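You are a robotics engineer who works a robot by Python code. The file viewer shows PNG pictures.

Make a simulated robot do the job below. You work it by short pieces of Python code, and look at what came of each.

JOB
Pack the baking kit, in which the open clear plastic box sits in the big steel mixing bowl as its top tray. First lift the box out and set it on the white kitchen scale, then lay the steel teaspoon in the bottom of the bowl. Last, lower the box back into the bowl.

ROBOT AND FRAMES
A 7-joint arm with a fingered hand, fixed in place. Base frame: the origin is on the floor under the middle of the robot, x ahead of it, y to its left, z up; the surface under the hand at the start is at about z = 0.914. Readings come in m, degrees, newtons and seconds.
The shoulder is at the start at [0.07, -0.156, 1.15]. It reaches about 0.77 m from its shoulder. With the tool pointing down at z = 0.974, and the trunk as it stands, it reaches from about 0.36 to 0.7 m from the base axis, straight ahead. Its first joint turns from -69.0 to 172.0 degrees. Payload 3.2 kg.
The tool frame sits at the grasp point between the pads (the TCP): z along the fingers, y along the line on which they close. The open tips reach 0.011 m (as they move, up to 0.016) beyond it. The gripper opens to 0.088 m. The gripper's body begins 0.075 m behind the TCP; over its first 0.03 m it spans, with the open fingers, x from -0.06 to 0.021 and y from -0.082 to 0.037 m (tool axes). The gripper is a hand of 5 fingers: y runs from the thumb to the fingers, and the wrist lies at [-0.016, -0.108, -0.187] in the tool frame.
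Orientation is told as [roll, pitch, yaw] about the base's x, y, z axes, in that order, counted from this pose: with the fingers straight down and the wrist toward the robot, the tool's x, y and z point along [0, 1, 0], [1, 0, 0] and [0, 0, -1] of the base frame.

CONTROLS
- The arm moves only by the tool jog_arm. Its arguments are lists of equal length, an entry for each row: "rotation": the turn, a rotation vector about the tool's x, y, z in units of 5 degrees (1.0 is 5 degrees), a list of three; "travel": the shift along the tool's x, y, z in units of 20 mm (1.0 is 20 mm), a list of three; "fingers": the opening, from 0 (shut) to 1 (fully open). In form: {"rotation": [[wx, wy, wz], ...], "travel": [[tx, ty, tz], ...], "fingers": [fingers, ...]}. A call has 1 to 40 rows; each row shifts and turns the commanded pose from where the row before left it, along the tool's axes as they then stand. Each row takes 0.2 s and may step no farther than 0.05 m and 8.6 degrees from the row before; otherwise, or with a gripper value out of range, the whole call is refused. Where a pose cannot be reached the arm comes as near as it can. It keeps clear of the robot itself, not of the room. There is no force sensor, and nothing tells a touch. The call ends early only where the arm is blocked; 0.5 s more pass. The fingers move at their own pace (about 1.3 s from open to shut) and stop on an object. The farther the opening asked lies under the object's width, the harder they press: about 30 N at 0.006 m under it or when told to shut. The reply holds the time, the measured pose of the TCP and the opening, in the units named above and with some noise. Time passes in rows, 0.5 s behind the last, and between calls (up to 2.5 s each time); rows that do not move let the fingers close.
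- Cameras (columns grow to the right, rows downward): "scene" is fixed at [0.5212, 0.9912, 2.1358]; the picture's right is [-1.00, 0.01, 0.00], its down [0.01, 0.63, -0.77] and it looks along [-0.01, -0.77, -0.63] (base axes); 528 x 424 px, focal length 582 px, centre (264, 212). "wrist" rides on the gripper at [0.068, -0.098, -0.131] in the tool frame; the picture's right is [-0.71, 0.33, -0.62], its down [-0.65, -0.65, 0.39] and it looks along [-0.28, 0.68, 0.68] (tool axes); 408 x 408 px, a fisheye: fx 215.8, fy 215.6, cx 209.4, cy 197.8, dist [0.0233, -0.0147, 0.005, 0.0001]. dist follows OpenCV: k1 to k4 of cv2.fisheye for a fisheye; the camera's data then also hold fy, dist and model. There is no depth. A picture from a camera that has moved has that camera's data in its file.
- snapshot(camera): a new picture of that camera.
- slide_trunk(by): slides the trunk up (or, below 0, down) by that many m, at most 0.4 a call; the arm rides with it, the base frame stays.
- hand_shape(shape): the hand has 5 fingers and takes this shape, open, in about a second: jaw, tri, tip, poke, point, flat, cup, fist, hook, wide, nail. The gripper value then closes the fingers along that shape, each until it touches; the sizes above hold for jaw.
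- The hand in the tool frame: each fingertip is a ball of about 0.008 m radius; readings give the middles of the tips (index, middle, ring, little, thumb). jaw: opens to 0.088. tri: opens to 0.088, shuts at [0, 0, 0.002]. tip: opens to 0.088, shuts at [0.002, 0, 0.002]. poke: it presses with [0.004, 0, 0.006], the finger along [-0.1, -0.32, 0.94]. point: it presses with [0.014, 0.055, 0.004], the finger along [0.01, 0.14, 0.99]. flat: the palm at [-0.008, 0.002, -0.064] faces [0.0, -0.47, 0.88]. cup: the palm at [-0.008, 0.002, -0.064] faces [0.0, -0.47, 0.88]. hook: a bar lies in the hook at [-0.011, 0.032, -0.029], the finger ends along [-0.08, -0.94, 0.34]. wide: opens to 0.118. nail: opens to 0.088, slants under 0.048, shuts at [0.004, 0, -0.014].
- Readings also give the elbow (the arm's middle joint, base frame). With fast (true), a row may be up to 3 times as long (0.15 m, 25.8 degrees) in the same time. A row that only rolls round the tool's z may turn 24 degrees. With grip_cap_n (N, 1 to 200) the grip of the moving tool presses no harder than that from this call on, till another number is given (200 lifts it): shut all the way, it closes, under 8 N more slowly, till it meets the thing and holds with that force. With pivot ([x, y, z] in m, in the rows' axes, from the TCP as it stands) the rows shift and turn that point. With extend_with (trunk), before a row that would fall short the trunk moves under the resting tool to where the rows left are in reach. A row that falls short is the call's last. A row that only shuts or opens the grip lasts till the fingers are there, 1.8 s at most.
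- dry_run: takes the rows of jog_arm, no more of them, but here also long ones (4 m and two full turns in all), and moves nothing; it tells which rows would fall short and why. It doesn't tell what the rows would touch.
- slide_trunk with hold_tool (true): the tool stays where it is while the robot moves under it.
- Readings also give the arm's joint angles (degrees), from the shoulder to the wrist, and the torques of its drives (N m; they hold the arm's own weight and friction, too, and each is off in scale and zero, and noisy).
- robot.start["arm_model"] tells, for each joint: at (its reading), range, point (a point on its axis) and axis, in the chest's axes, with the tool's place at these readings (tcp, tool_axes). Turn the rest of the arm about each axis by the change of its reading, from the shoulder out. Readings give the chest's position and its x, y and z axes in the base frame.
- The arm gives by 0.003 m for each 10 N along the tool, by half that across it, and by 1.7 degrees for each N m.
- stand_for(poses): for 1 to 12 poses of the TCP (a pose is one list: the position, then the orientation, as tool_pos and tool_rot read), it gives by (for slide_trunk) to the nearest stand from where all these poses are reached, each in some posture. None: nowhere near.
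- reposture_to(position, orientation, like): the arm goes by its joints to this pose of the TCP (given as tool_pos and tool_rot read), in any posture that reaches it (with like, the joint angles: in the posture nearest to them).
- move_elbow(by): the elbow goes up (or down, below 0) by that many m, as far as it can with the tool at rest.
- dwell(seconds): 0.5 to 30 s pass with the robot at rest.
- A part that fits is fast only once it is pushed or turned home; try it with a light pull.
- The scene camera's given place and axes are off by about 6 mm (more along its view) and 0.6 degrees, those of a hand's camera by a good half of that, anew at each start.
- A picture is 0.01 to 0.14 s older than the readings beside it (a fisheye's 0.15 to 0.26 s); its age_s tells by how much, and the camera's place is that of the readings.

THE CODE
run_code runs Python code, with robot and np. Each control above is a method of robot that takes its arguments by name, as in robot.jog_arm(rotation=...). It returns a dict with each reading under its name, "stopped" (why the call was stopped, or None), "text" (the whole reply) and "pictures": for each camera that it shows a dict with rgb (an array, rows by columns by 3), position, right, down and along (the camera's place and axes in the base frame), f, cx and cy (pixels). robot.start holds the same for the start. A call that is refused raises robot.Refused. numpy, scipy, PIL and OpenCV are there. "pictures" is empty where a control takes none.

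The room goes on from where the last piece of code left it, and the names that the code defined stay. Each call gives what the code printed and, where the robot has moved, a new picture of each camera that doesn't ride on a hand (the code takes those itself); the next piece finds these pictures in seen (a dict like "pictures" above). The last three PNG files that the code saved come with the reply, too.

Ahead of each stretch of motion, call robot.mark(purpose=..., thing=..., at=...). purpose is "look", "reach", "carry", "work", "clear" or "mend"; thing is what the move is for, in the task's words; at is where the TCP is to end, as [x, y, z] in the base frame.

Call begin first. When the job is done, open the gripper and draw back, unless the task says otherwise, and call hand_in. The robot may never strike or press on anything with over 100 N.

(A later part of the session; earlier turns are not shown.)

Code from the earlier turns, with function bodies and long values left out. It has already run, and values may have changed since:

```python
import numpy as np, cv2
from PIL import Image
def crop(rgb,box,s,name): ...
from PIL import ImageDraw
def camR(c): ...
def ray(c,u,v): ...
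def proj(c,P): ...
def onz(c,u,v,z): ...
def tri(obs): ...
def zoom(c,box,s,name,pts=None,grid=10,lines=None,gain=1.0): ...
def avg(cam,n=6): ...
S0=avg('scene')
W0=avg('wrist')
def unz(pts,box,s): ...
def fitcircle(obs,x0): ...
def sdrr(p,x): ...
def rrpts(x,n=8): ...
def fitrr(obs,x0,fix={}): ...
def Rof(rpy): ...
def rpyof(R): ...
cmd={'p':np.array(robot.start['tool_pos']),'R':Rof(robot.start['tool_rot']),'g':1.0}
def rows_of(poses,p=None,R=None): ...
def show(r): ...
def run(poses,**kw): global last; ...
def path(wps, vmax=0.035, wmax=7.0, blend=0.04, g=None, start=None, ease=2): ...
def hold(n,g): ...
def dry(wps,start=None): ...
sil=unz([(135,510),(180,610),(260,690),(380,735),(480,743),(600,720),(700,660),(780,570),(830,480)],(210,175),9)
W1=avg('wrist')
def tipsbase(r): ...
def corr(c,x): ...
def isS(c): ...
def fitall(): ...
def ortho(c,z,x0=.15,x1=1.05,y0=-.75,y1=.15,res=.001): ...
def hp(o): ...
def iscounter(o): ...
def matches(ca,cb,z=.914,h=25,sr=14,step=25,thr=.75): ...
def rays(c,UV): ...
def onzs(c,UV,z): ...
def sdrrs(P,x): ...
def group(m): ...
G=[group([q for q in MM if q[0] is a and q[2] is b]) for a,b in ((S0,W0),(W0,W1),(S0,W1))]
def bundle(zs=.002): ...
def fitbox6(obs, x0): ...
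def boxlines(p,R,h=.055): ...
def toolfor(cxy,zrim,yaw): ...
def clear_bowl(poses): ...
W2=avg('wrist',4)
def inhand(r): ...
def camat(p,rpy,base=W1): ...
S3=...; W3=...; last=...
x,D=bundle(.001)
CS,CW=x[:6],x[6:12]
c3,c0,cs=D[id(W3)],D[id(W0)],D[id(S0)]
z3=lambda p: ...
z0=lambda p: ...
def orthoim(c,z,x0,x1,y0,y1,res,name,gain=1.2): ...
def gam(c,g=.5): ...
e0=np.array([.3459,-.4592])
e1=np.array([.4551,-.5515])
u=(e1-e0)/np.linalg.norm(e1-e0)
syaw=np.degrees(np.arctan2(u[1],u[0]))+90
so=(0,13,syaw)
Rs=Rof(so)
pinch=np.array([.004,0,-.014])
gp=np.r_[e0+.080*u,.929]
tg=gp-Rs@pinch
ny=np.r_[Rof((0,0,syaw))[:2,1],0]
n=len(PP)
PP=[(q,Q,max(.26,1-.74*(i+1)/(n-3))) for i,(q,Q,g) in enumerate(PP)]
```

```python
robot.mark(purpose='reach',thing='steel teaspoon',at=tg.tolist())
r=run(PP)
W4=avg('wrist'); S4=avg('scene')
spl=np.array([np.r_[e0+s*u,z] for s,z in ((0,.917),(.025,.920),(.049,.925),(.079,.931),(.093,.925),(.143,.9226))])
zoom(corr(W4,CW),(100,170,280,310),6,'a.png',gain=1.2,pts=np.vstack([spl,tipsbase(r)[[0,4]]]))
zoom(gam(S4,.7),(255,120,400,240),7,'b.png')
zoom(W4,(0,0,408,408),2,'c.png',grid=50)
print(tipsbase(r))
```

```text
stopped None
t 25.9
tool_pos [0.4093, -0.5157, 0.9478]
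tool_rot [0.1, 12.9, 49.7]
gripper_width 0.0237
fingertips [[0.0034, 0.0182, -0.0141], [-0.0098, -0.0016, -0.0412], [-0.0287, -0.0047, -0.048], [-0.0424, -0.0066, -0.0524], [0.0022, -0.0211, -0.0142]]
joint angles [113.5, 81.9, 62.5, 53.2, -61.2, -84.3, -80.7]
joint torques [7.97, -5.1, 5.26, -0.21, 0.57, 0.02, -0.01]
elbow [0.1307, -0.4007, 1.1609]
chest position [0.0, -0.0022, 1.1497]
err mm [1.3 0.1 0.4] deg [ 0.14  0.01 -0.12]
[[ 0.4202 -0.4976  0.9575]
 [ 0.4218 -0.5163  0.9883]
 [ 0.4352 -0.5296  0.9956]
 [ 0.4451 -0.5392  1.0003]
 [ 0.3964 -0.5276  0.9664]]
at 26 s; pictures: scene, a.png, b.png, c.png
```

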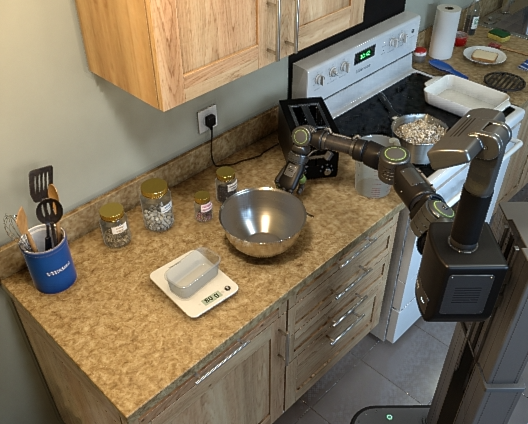

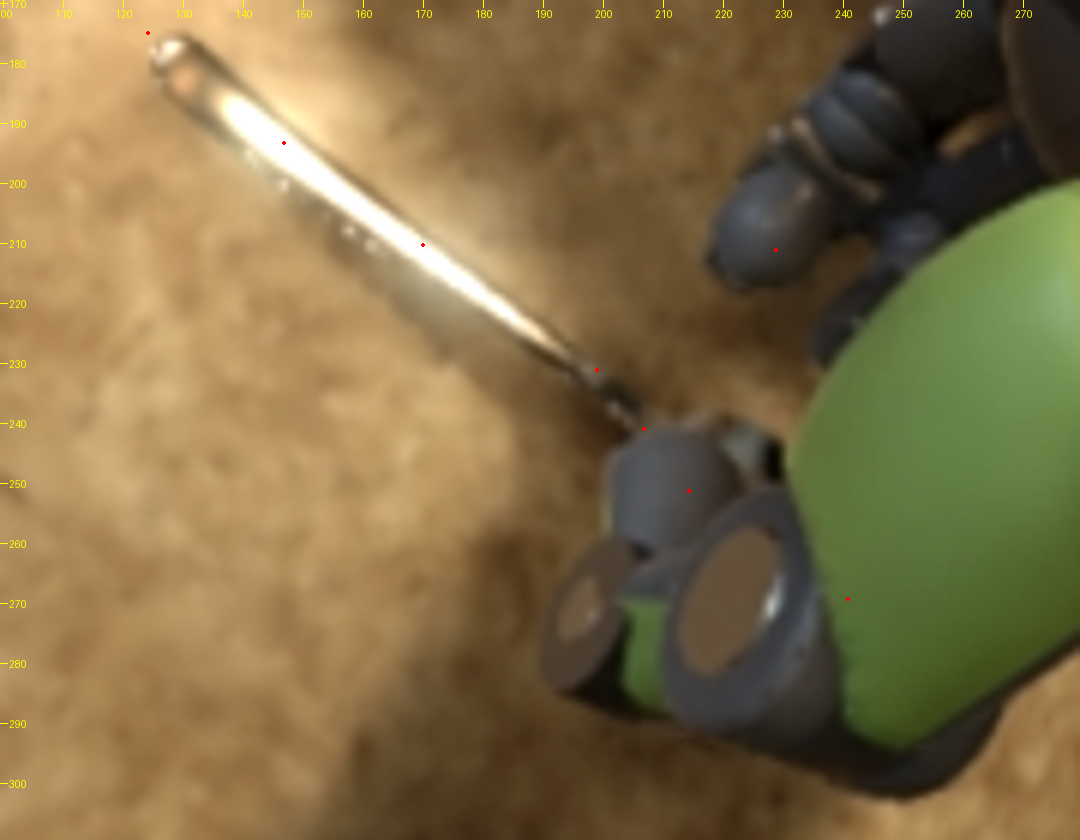

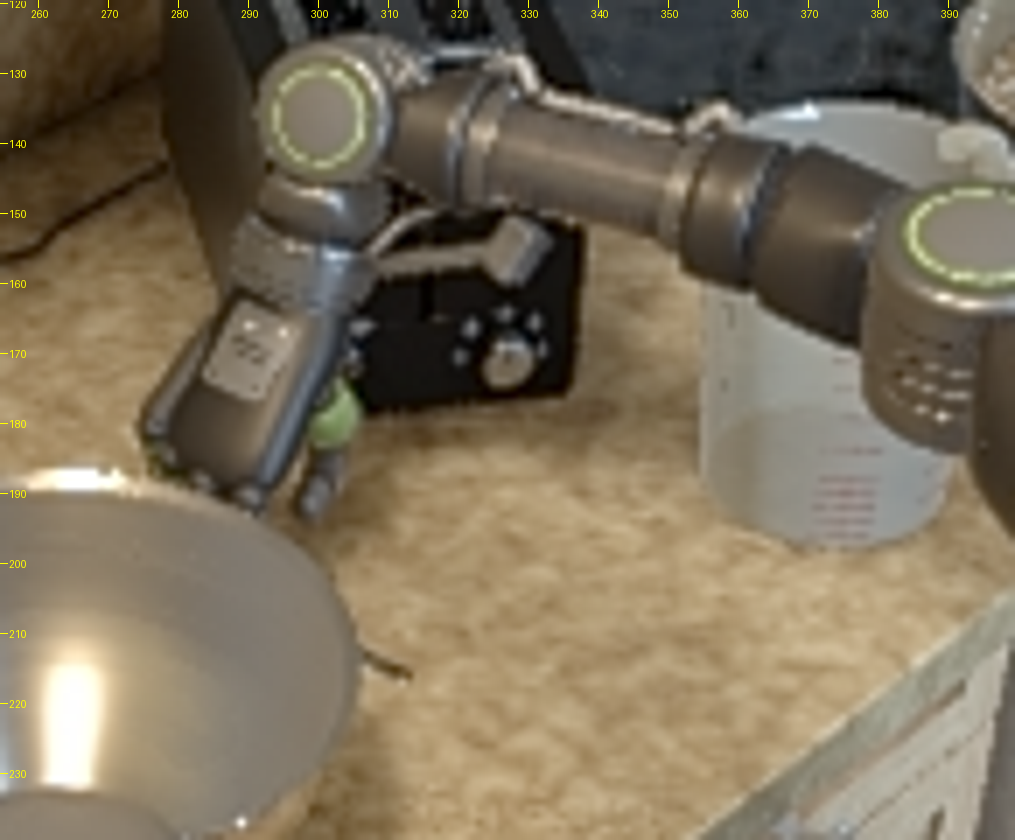

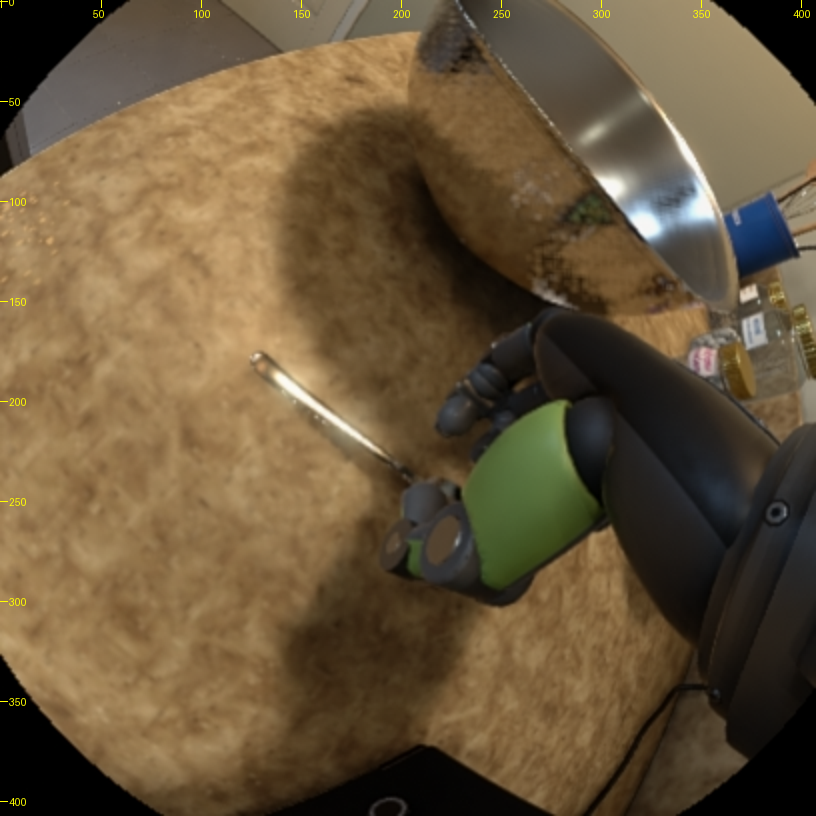

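```python
for a,b in ((W3,W4),(W0,W4),(S0,W4)):
    m=matches(a,b); print(len(m))
    if len(m)>5: G.append(group(m))
WV=[W0,W1,W2,W3,W4]
x,D=bundle(.02); x,D=bundle(.001)
CS,CW=x[:6],x[6:12]; bx1=x[16:23]; bowl=x[12:16]; sc1=np.r_[x[23:29],.016]
c4,c3,c0,cs=D[id(W4)],D[id(W3)],D[id(W0)],D[id(S0)]
z4=lambda p:unz([p],(100,170),6)[0]
E0=tri([(c4,*z4((158,42))),(c3,*z3((192,222))),(c0,*z0((162,574))),(cs,*unz([(937,376)],(210,175),9)[0])]);print('end',E0)
E1=tri([(c3,*z3((905,712))),(c0,*z0((775,252)))]);print('tip',E1)
e0,e1=E0[0][:2],E1[0][:2]; u=(e1-e0)/np.linalg.norm(e1-e0); nn=np.array([-u[1],u[0],0])
def onplane(c,uv):
    d=ray(c,*uv); o=c['position']; P=o+d*((np.r_[e0,0]-o)@nn)/(d@nn); return np.round([(P[:2]-e0)@u,P[2]],4)
print('W4',[onplane(c4,z4(p)) for p in [(190,72),(240,115),(330,180),(420,247),(510,315),(560,353),(595,378),(620,402),(640,425)]])
print('W3',[onplane(c3,z3(p)) for p in [(225,252),(300,303),(450,397),(540,455),(620,503),(650,528),(680,550)]])
zoom(W4,(160,195,240,265),13,'a.png',gain=1.2)
```

```text
59
44
41
scene [ 0.0002 -0.0014 -0.0025] [-0.098   0.0267  0.0855] wrist [-0.0014 -0.0013  0.0018] [-0.0391 -0.019  -0.1708] zc 0.9187336152211206 0.0030028716853533347 rms 0.3157535285046518
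bowl [ 0.5127 -0.33    1.0433  0.1294] [0.001  0.0012 0.003  0.0008]
box [ 0.5137 -0.33    1.0004  0.7778  0.0807  0.0449  0.0255] 44.562464167262824 [0.001  0.0011 0.0031 0.0063 0.0006 0.0004 0.0012]
scale [ 0.7107 -0.1605  0.9361  0.7162  0.085   0.1101] [0.0013 0.0014 0.0031 0.0079 0.0006 0.0006]
[[ 0.0006  0.0006  0.0012  0.0005  0.0007 -0.0014]
 [-0.0003  0.0005  0.0007  0.0007  0.001  -0.0011]
 [-0.0003 -0.0005 -0.0004 -0.0007 -0.0019 -0.0013]
 [ 0.0003 -0.0004  0.0002 -0.0006  0.0002  0.0011]
 [-0.0004 -0.0003 -0.0018 -0.0001 -0.0005  0.0018]]
scene [-0.0002  0.0016 -0.0027] [-0.1042  0.0399  0.1004] wrist [-0.004   0.      0.0041] [-0.0524 -0.0101 -0.1578] zc 0.9144191345675113 0.0010813072028834554 rms 0.3181254930272096
bowl [ 0.5127 -0.33    1.0392  0.1296] [0.001  0.0012 0.0014 0.0008]
box [ 0.5137 -0.3301  0.9963  0.7773  0.0808  0.045   0.0255] 44.53535300750009 [0.001  0.0011 0.0015 0.0063 0.0006 0.0004 0.0012]
scale [ 0.7111 -0.1603  0.9318  0.7159  0.0852  0.1103] [0.0013 0.0014 0.0014 0.0079 0.0006 0.0006]
[[ 0.0006  0.0006  0.001   0.0005  0.0007 -0.0013]
 [-0.0003  0.0006  0.0009  0.0007  0.0011 -0.0011]
 [-0.0006 -0.0005 -0.0004 -0.0007 -0.0021 -0.0014]
 [ 0.0002 -0.0001  0.0001 -0.0007  0.0003  0.0011]
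 [-0.0003 -0.0005 -0.0011 -0.0001 -0.0004  0.0019]]
end (array([ 0.3462, -0.4592,  0.917 ]), [array([-0.1, -0.1]), array([-0.4, -0.4]), array([0.4, 0.2]), array([-0.2,  0.2])])
tip (array([ 0.4554, -0.5515,  0.9227]), [array([0.5, 0. ]), array([-0.2,  0.2])])
W4 [array([0.0065, 0.9166]), array([0.016 , 0.9169]), array([0.0318, 0.9208]), array([0.0477, 0.9236]), array([0.0639, 0.9259]), array([0.0731, 0.9269]), array([0.0794, 0.928 ]), array([0.0852, 0.927 ]), array([0.0909, 0.925 ])]
W3 [array([0.0076, 0.9152]), array([0.0217, 0.9181]), array([0.0485, 0.9254]), array([0.0648, 0.9281]), array([0.0789, 0.9312]), array([0.0856, 0.9295]), array([0.0918, 0.9288])]
at 26 s; pictures: a.png
```

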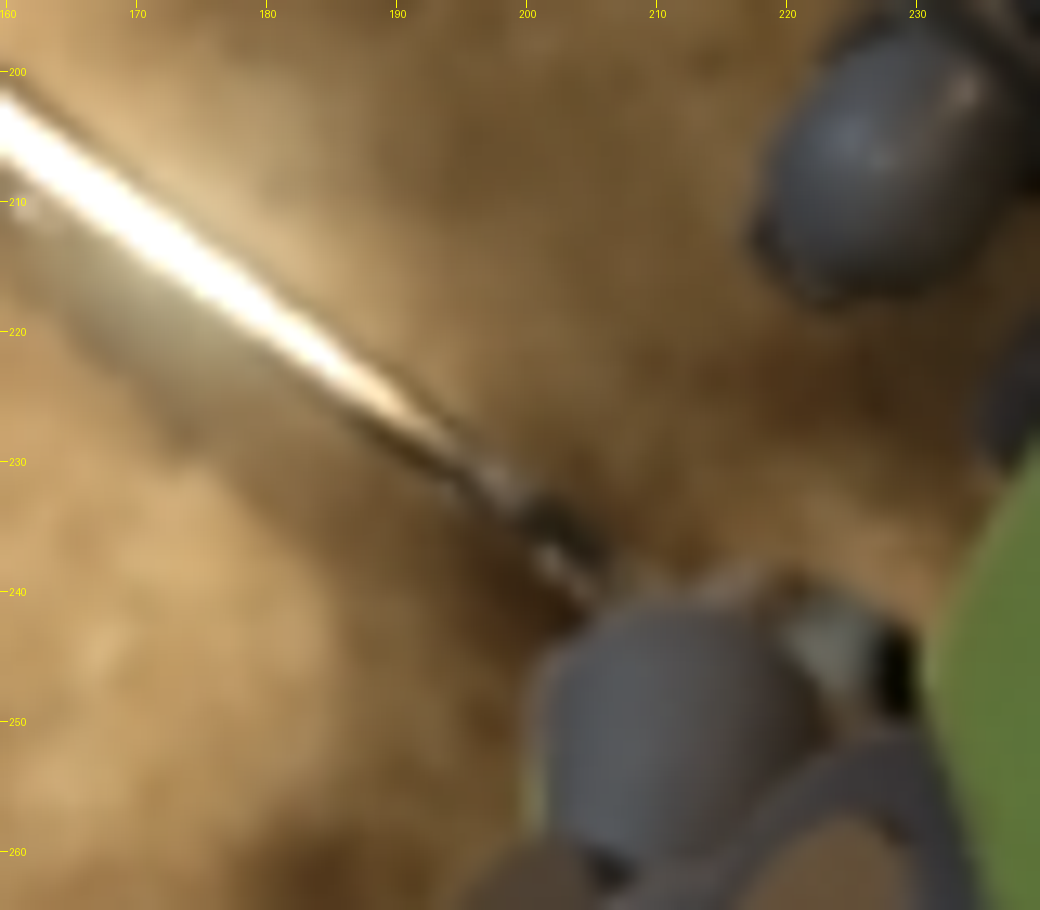

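```python
tg2=np.array([tg[0]-.001,tg[1]+.0005,.9132])
PP=path([(tg2,so)],vmax=.012); PP=[(q,Q,.18) for q,Q,g in PP]
r=run(PP)
W5=avg('wrist')
spl=np.array([np.r_[e0+s*u,z] for s,z in ((0,.917),(.032,.921),(.048,.924),(.064,.927),(.079,.929),(.091,.926))])
zoom(corr(W5,CW),(130,145,280,300),7,'a.png',gain=1.3,pts=np.vstack([spl,tipsbase(r)[[0,4]]]))
print(tipsbase(r)[[0,4]])
```

```text
stopped None
t 27.3
tool_pos [0.4058, -0.5153, 0.9151]
tool_rot [0.1, 12.9, 49.7]
gripper_width 0.0162
fingertips [[0.0057, 0.0162, -0.0128], [-0.0104, -0.0006, -0.0404], [-0.0285, -0.0043, -0.0469], [-0.0423, -0.006, -0.0533], [0.0016, -0.0177, -0.0135]]
joint angles [109.6, 82.1, 60.0, 53.6, -57.5, -79.4, -83.1]
joint torques [7.56, -4.26, 5.09, -0.34, 0.58, 0.08, -0.01]
elbow [0.1319, -0.3947, 1.154]
chest position [0.0002, -0.0022, 1.1497]
err mm [-1.2  0.   1.9] deg [ 0.14  0.01 -0.12]
[[ 0.4135 -0.4974  0.924 ]
 [ 0.3954 -0.5251  0.9322]]
at 27 s; pictures: scene, a.png
```

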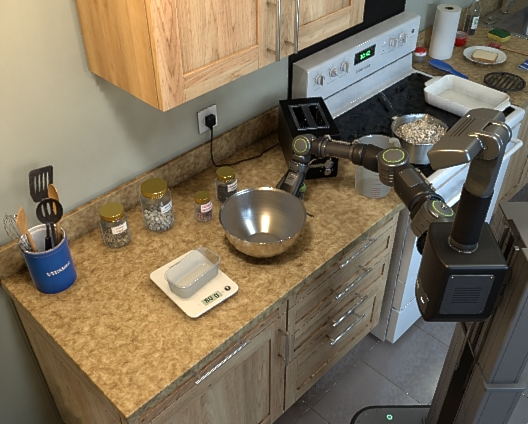

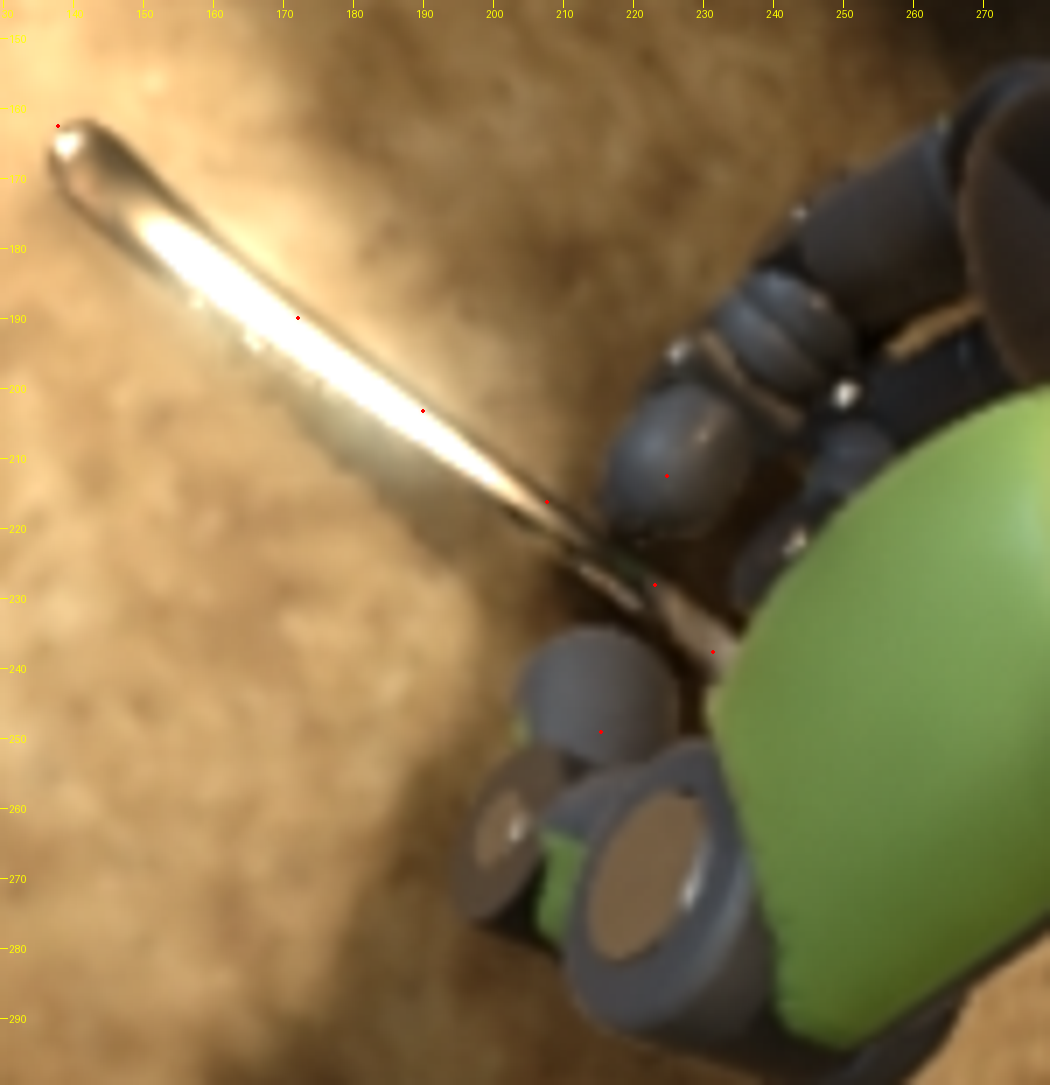

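```python
r=run(hold(1,0.0),grip_cap_n=5)
W6=avg('wrist')
zoom(corr(W6,CW),(130,145,280,300),7,'a.png',gain=1.3,pts=np.vstack([spl,tipsbase(r)[[0,4]]]))
print(tipsbase(r)[[0,4]])
```

```text
stopped None
t 28.6
tool_pos [0.4055, -0.5156, 0.915]
tool_rot [0.1, 12.8, 49.7]
gripper_width 0.0001
fingertips [[0.0056, 0.0072, -0.0155], [-0.0099, -0.0008, -0.0421], [-0.0289, -0.0039, -0.0489], [-0.0419, -0.0069, -0.0541], [0.0028, -0.0092, -0.0138]]
joint angles [109.6, 82.2, 60.0, 53.7, -57.5, -79.3, -83.1]
joint torques [7.43, -4.73, 5.15, -0.6, 0.57, 0.0, -0.01]
elbow [0.1301, -0.3983, 1.1549]
chest position [0.0001, -0.0022, 1.1497]
err mm [-1.5 -0.3  1.8] deg [ 0.22 -0.05 -0.12]
[[ 0.408  -0.504   0.9285]
 [ 0.3996 -0.5183  0.9305]]
at 29 s; pictures: scene, a.png
```

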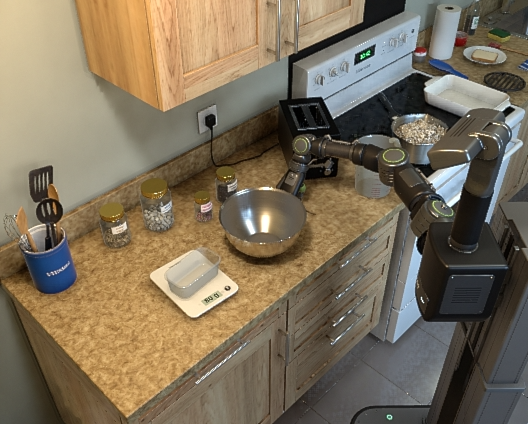

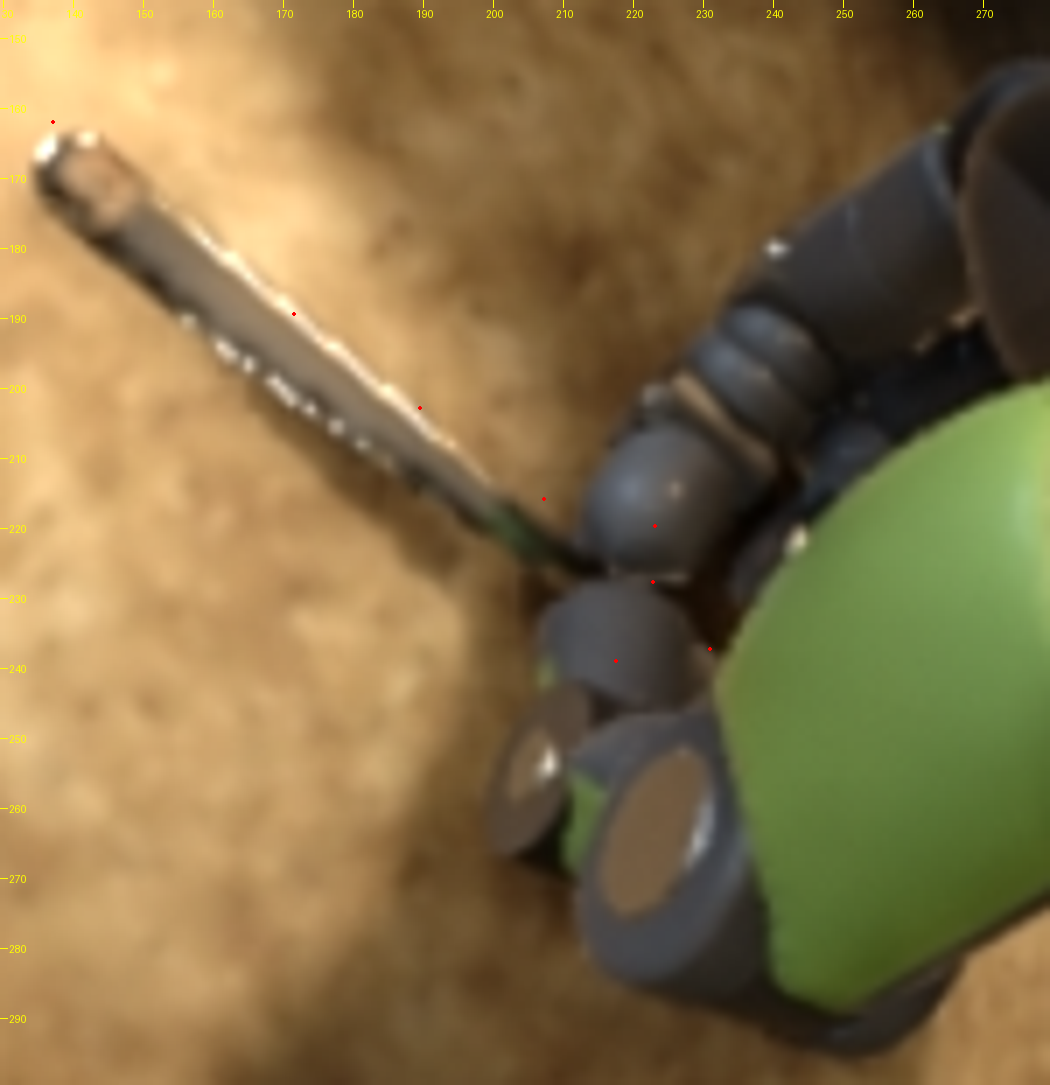

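```python
robot.mark(purpose='carry',thing='steel teaspoon',at=[.515,-.335,.93])
PP=[(cmd['p']+[0,0,dz],cmd['R'],0.) for dz in (.004,.011,.019,.027,.032)]
r=run(PP)
W7=avg('wrist')
zoom(corr(W7,CW),(110,130,290,310),6,'a.png',gain=1.3,pts=np.vstack([spl,tipsbase(r)[[0,4]]]))
zoom(gam(avg('scene'),.7),(255,150,345,230),10,'b.png')
```

```text
stopped None
t 30.1
tool_pos [0.4062, -0.5149, 0.9477]
tool_rot [0.0, 12.8, 49.7]
gripper_width 0.0001
fingertips [[0.0059, 0.0071, -0.0157], [-0.0103, -0.0011, -0.0494], [-0.0287, -0.0032, -0.0543], [-0.0417, -0.0061, -0.0575], [0.0028, -0.0092, -0.0138]]
joint angles [114.5, 82.5, 61.6, 54.1, -61.4, -84.0, -80.5]
joint torques [8.29, -4.85, 5.33, -0.05, 0.49, -0.05, 0.01]
elbow [0.1279, -0.3983, 1.162]
chest position [0.0002, -0.0021, 1.1497]
err mm [-0.8  0.4  2.5] deg [ 0.15 -0.13 -0.09]
at 30 s; pictures: scene, a.png, b.png
```

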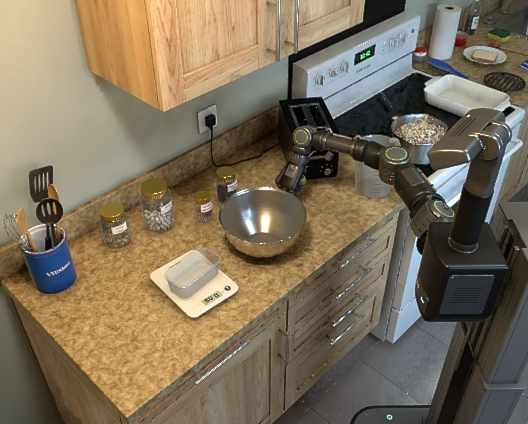

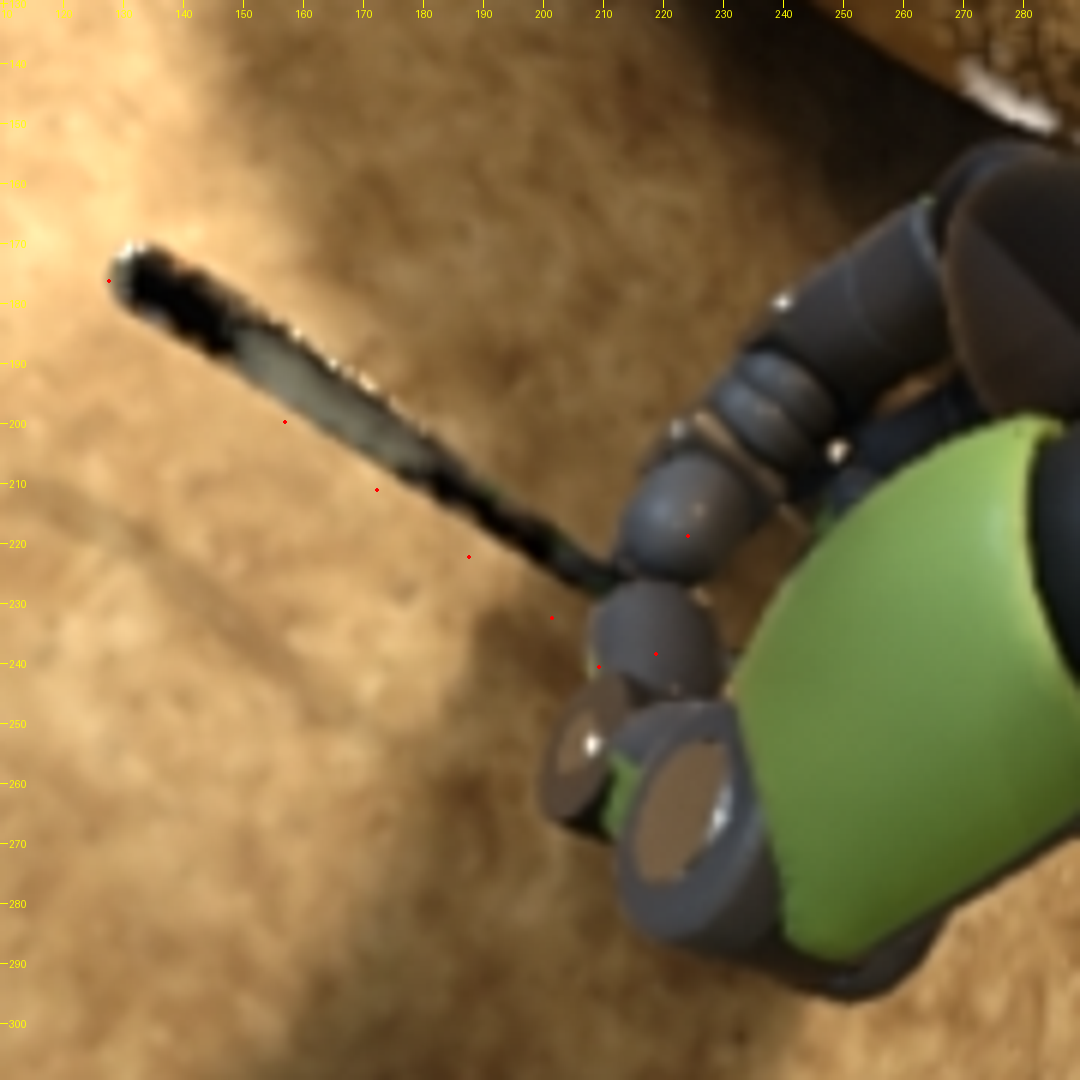

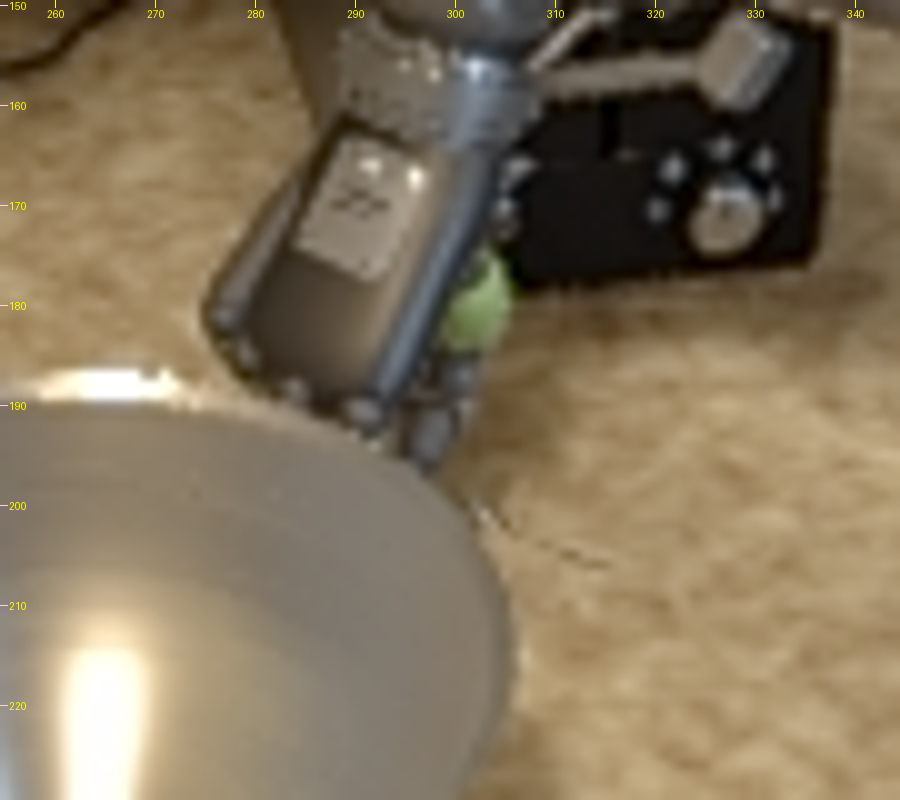

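```python
W8=avg('wrist'); S8=avg('scene',10)
zoom(corr(W8,CW),(110,130,290,310),6,'a.png',gain=1.3)
zoom(gam(S8,.8),(290,185,325,215),24,'b.png',grid=5)
print(np.abs(W8['rgb']-W7['rgb'])[160:240,120:220].mean())
P,e=tri([(corr(W8,CW),*unz([(115,260)],(110,130),6)[0]),(corr(S8,CS),*unz([(612,568)],(255,150),10)[0])]); print(P,e)
Rt=Rof(last['tool_rot']); print(Rt.T@(P-last['tool_pos']), tipsbase(last)[[0,4]].mean(0))
```

```text
3.713319444444444
[ 0.3397 -0.4688  0.9518] [array([0.1, 0. ]), array([ 0., -0.])]
[ 0.0805 -0.0086 -0.0022] [ 0.4043 -0.5104  0.9623]
at 30 s; pictures: a.png, b.png
```

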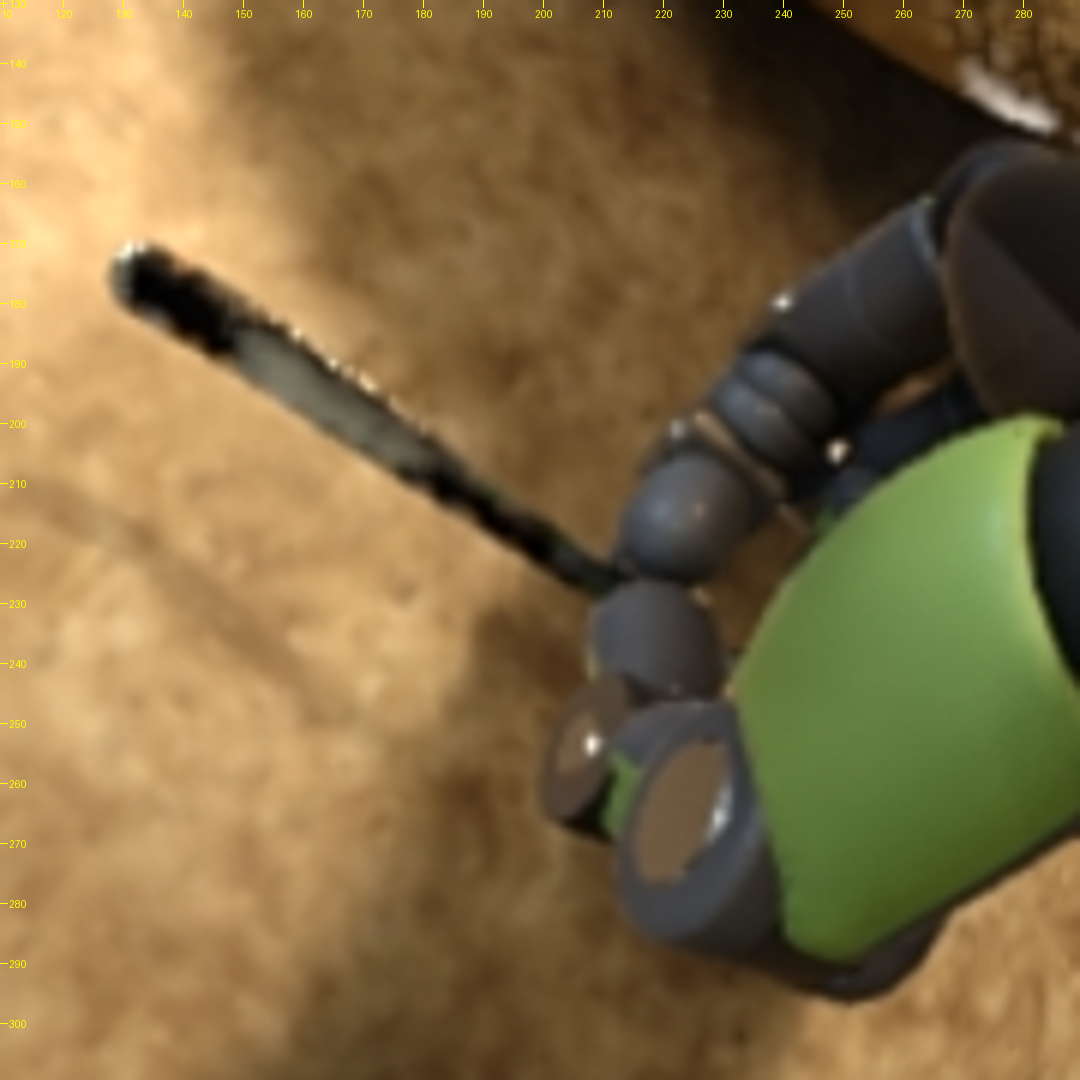

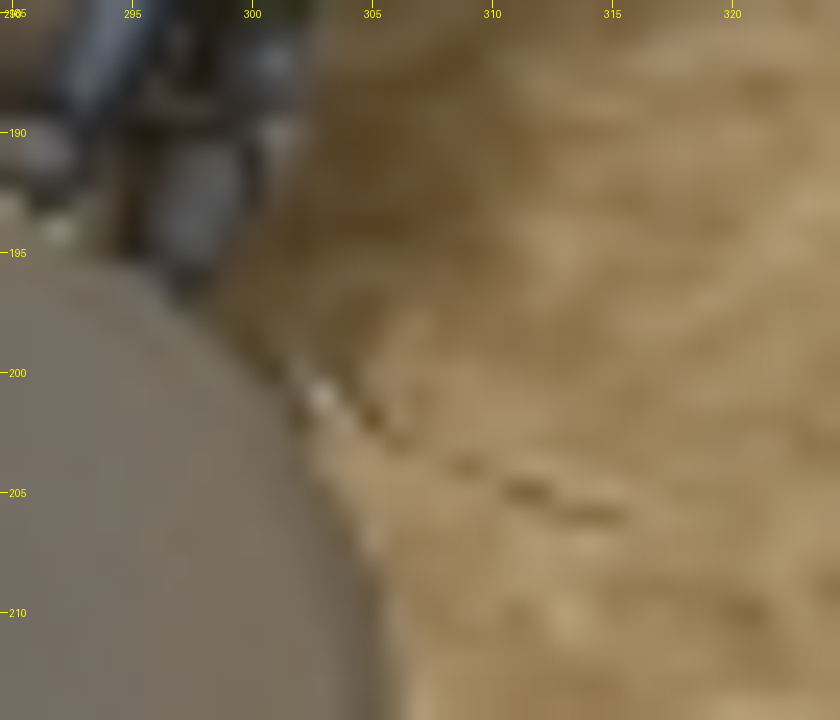

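```python
send=Rt.T@(P-last['tool_pos'])
zoom(gam(W4,.7),(195,0,375,175),6,'a.png')
zoom(gam(W3,.8),(130,65,275,220),7,'b.png')
zoom(gam(S8,.8),(210,180,320,265),9,'c.png')
```

```text
at 30 s; pictures: a.png, b.png, c.png
```

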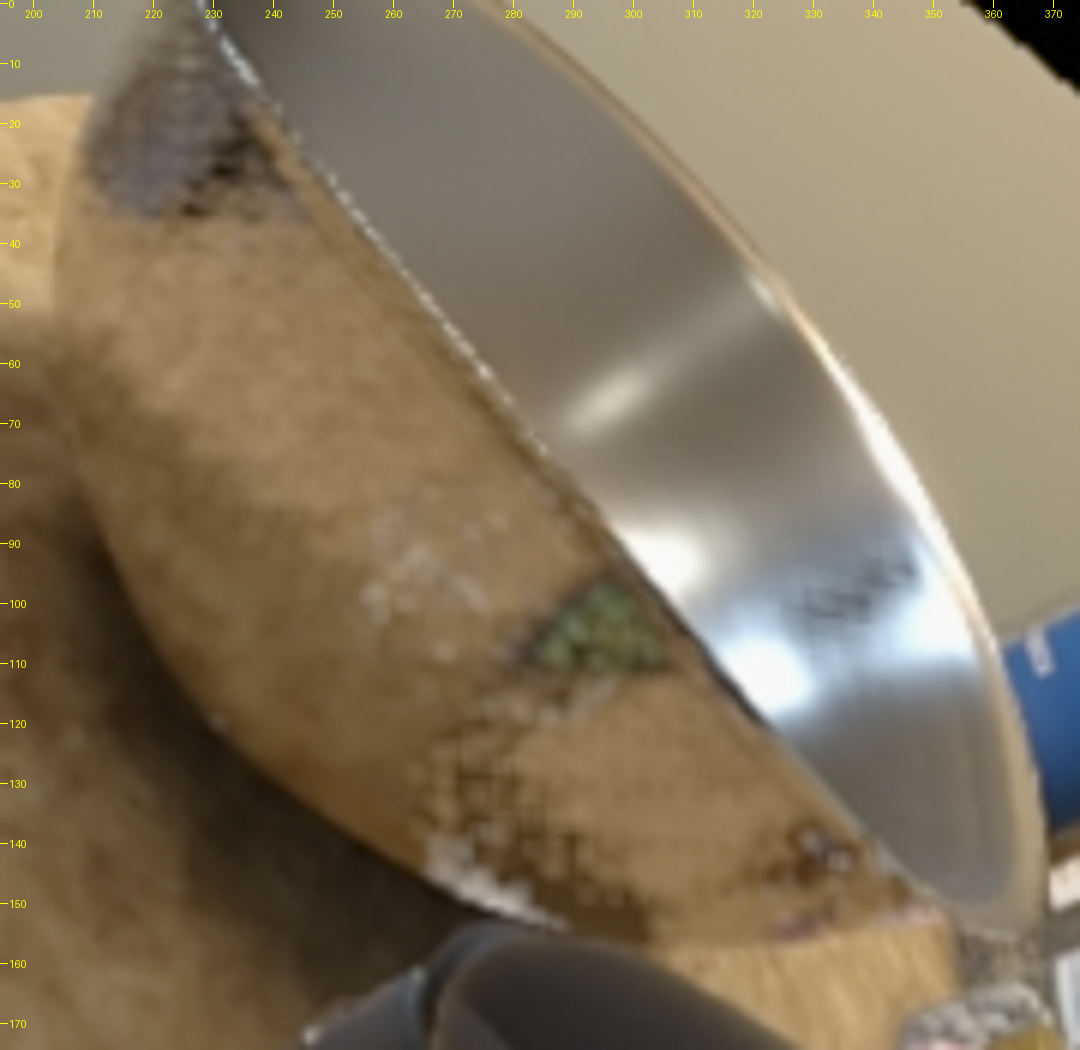

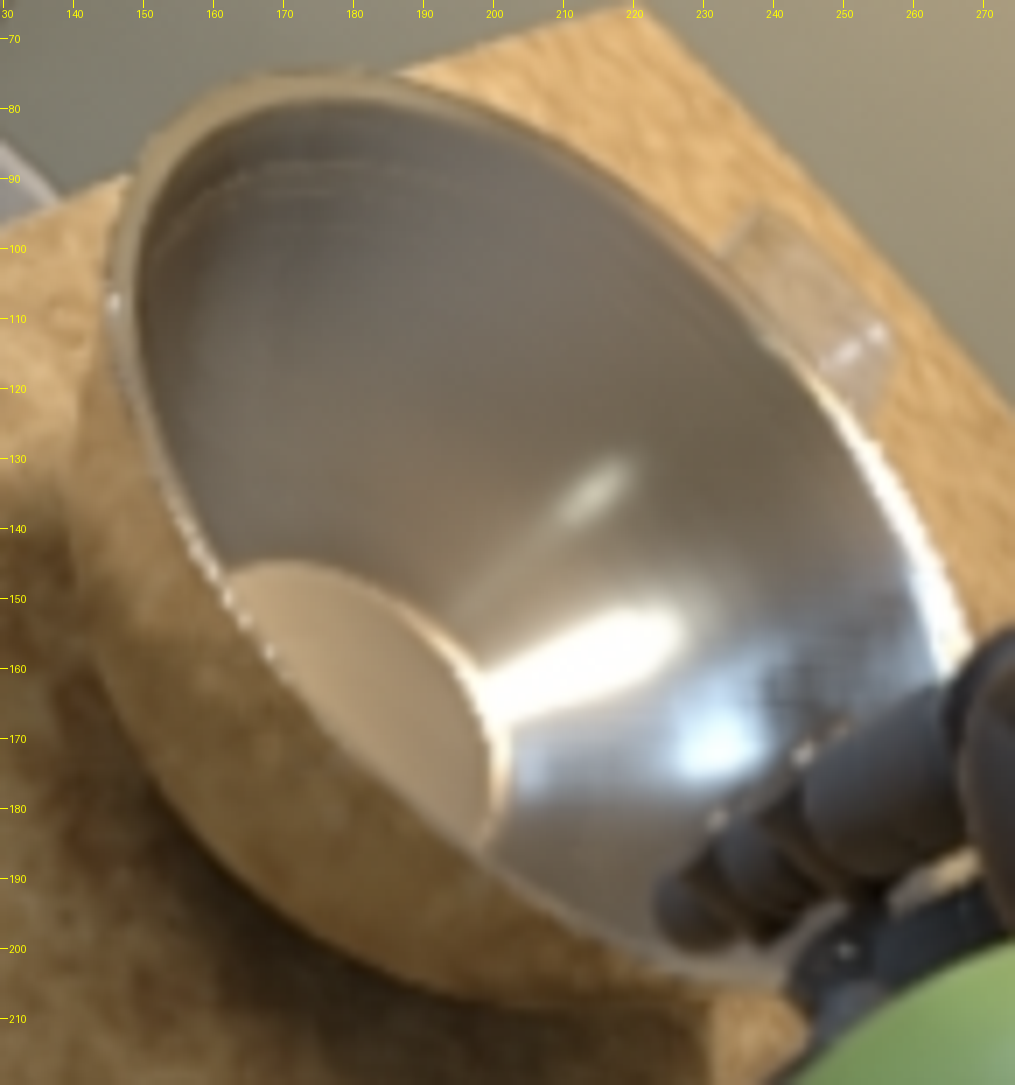

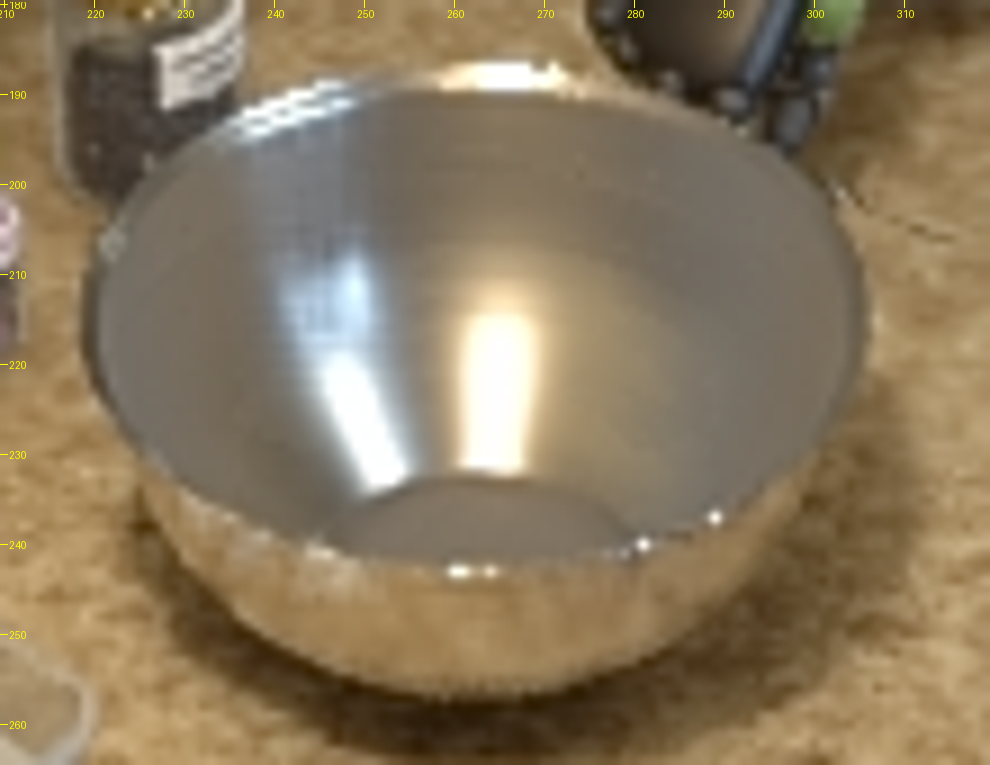

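```python
sil4=unz([(130,20),(95,100),(68,180),(54,280),(58,380),(78,480),(115,570),(160,660),(215,730),(290,800),(380,865),(470,915),(650,945),(740,946),(830,935)],(195,0),6)
sil3=unz([(85,370),(68,470),(75,580),(100,690),(150,790),(220,870),(300,935),(400,985),(520,1008),(620,1005)],(130,65),7)
zs_=np.arange(.915,1.035,.005); prof=[]
for z in zs_:
    a=np.linalg.norm(onzs(c4,sil4,z)[:,:2]-bowl[:2],axis=1).min(); b=np.linalg.norm(onzs(c3,sil3,z)[:,:2]-bowl[:2],axis=1).min(); c=np.linalg.norm(onzs(cs,sil,z)[:,:2]-bowl[:2],axis=1).min()
    prof.append(min(a,b,c)); print(round(z,3),round(a,4),round(b,4),round(c,4))
for z in (.915,.917,.92):
    print(z,np.linalg.norm(onzs(c3,unz([(285,560),(380,585),(460,650),(500,740),(495,820)],(130,65),7),z)[:,:2]-bowl[:2],axis=1),np.linalg.norm(onzs(D[id(W1)],unz([(140,650),(190,780),(300,870),(440,900),(650,700),(640,590)],(80,175),7),z)[:,:2]-bowl[:2],axis=1))
```

```text
0.915 0.0566 0.0681 0.0569
0.92 0.0626 0.072 0.0621
0.925 0.0678 0.076 0.0673
0.93 0.0731 0.0799 0.0724
0.935 0.0785 0.0839 0.0776
0.94 0.0841 0.0878 0.0825
0.945 0.0889 0.0918 0.087
0.95 0.0929 0.0956 0.0911
0.955 0.0964 0.0986 0.0942
0.96 0.1005 0.1011 0.0974
0.965 0.1029 0.1038 0.1008
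0.97 0.1058 0.1066 0.1044
0.975 0.1093 0.1093 0.1066
0.98 0.1103 0.1108 0.1083
0.985 0.1122 0.1122 0.1102
0.99 0.1149 0.1138 0.1124
0.995 0.115 0.1157 0.1148
1.0 0.1165 0.1173 0.1174
1.005 0.1183 0.119 0.1187
1.01 0.119 0.121 0.1196
1.015 0.1197 0.1232 0.1208
1.02 0.1222 0.1256 0.1223
1.025 0.1266 0.1283 0.124
1.03 0.1325 0.1312 0.126
0.915 [0.0553 0.0587 0.0621 0.0597 0.0562] [0.0559 0.0559 0.0546 0.0549 0.0554 0.0537]
0.917 [0.0539 0.0565 0.0597 0.0577 0.0552] [0.0564 0.0563 0.0548 0.0548 0.0543 0.0526]
0.92 [0.0518 0.0531 0.0561 0.0548 0.0537] [0.057  0.0569 0.0552 0.0546 0.0528 0.0508]
at 30 s; pictures: none, as the robot has not moved
```

```python
smid=np.array([.010,.005,-.006])
bo=(0,15,36); Rb=Rof(bo)
tl=np.r_[bowl[:2],.934]-Rb@smid; print(tl)
robot.mark(purpose='carry',thing='steel teaspoon',at=tl.tolist())
p0=cmd['p']
PP=path([(np.r_[p0[:2]-.004*ny[:2],1.085],(0,13,48)),(np.r_[tl[:2],1.085],bo),(np.r_[tl[:2],.982],bo)],vmax=.026,blend=.055,ease=3)
sp_t=np.array([send+(smid-send)*k for k in np.linspace(0,2,9)]+[[-.04,.012,.006],[0,0,-.004],[-.05,.039,-.03],[0,.045,-.04],[-.05,.039,-.07],[.02,.04,-.08]])
print([np.hypot(np.linalg.norm((sp_t@Q.T+q)[:,:2]-bowl[:2],axis=1)-.127,(sp_t@Q.T+q)[:,2]-bowl[2]).min().round(3) for q,Q,g in PP])
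d=robot.dry_run(**rows_of(PP+[(tl,Rb,0)])); print(len(PP),d['text'])
if 'every row is in reach' in d['text']:
    r=run(PP)
    W9=avg('wrist'); S9=avg('scene',10)
    zoom(corr(W9,CW),(90,110,310,330),5,'a.png',gain=1.3)
    zoom(gam(S9,.8),(210,160,320,265),9,'b.png')
```

```text
[ 0.5134 -0.3419  0.9295]
[np.float64(0.033), np.float64(0.028), np.float64(0.031), np.float64(0.037), np.float64(0.044), np.float64(0.059), np.float64(0.069), np.float64(0.061), np.float64(0.045), np.float64(0.037), np.float64(0.042), np.float64(0.056), np.float64(0.065), np.float64(0.063), np.float64(0.056), np.float64(0.055), np.float64(0.053), np.float64(0.05), np.float64(0.049)]
19 every row is in reach
fingertips at the last pose, as now bent (base frame): [[0.518, -0.33, 0.945], [0.528, -0.343, 0.979], [0.539, -0.358, 0.984], [0.545, -0.37, 0.989], [0.508, -0.343, 0.947]]
stopped None
t 34.4
tool_pos [0.512, -0.3421, 0.9826]
tool_rot [0.0, 15.1, 36.2]
gripper_width 0.0001
fingertips [[0.0059, 0.0071, -0.0157], [-0.0103, -0.0011, -0.0494], [-0.0287, -0.0032, -0.0543], [-0.0417, -0.0061, -0.0575], [0.0028, -0.0092, -0.0138]]
joint angles [118.7, 69.7, 60.6, 76.4, -68.2, -71.7, -34.0]
joint torques [10.55, -3.96, 6.42, -0.61, 0.32, 0.41, 0.03]
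elbow [0.1714, -0.3816, 1.1857]
chest position [0.0014, -0.0026, 1.1469]
err mm [-1.4 -0.2  0.6] deg [-0.06  0.08  0.2 ]
at 34 s; pictures: scene, a.png, b.png
```

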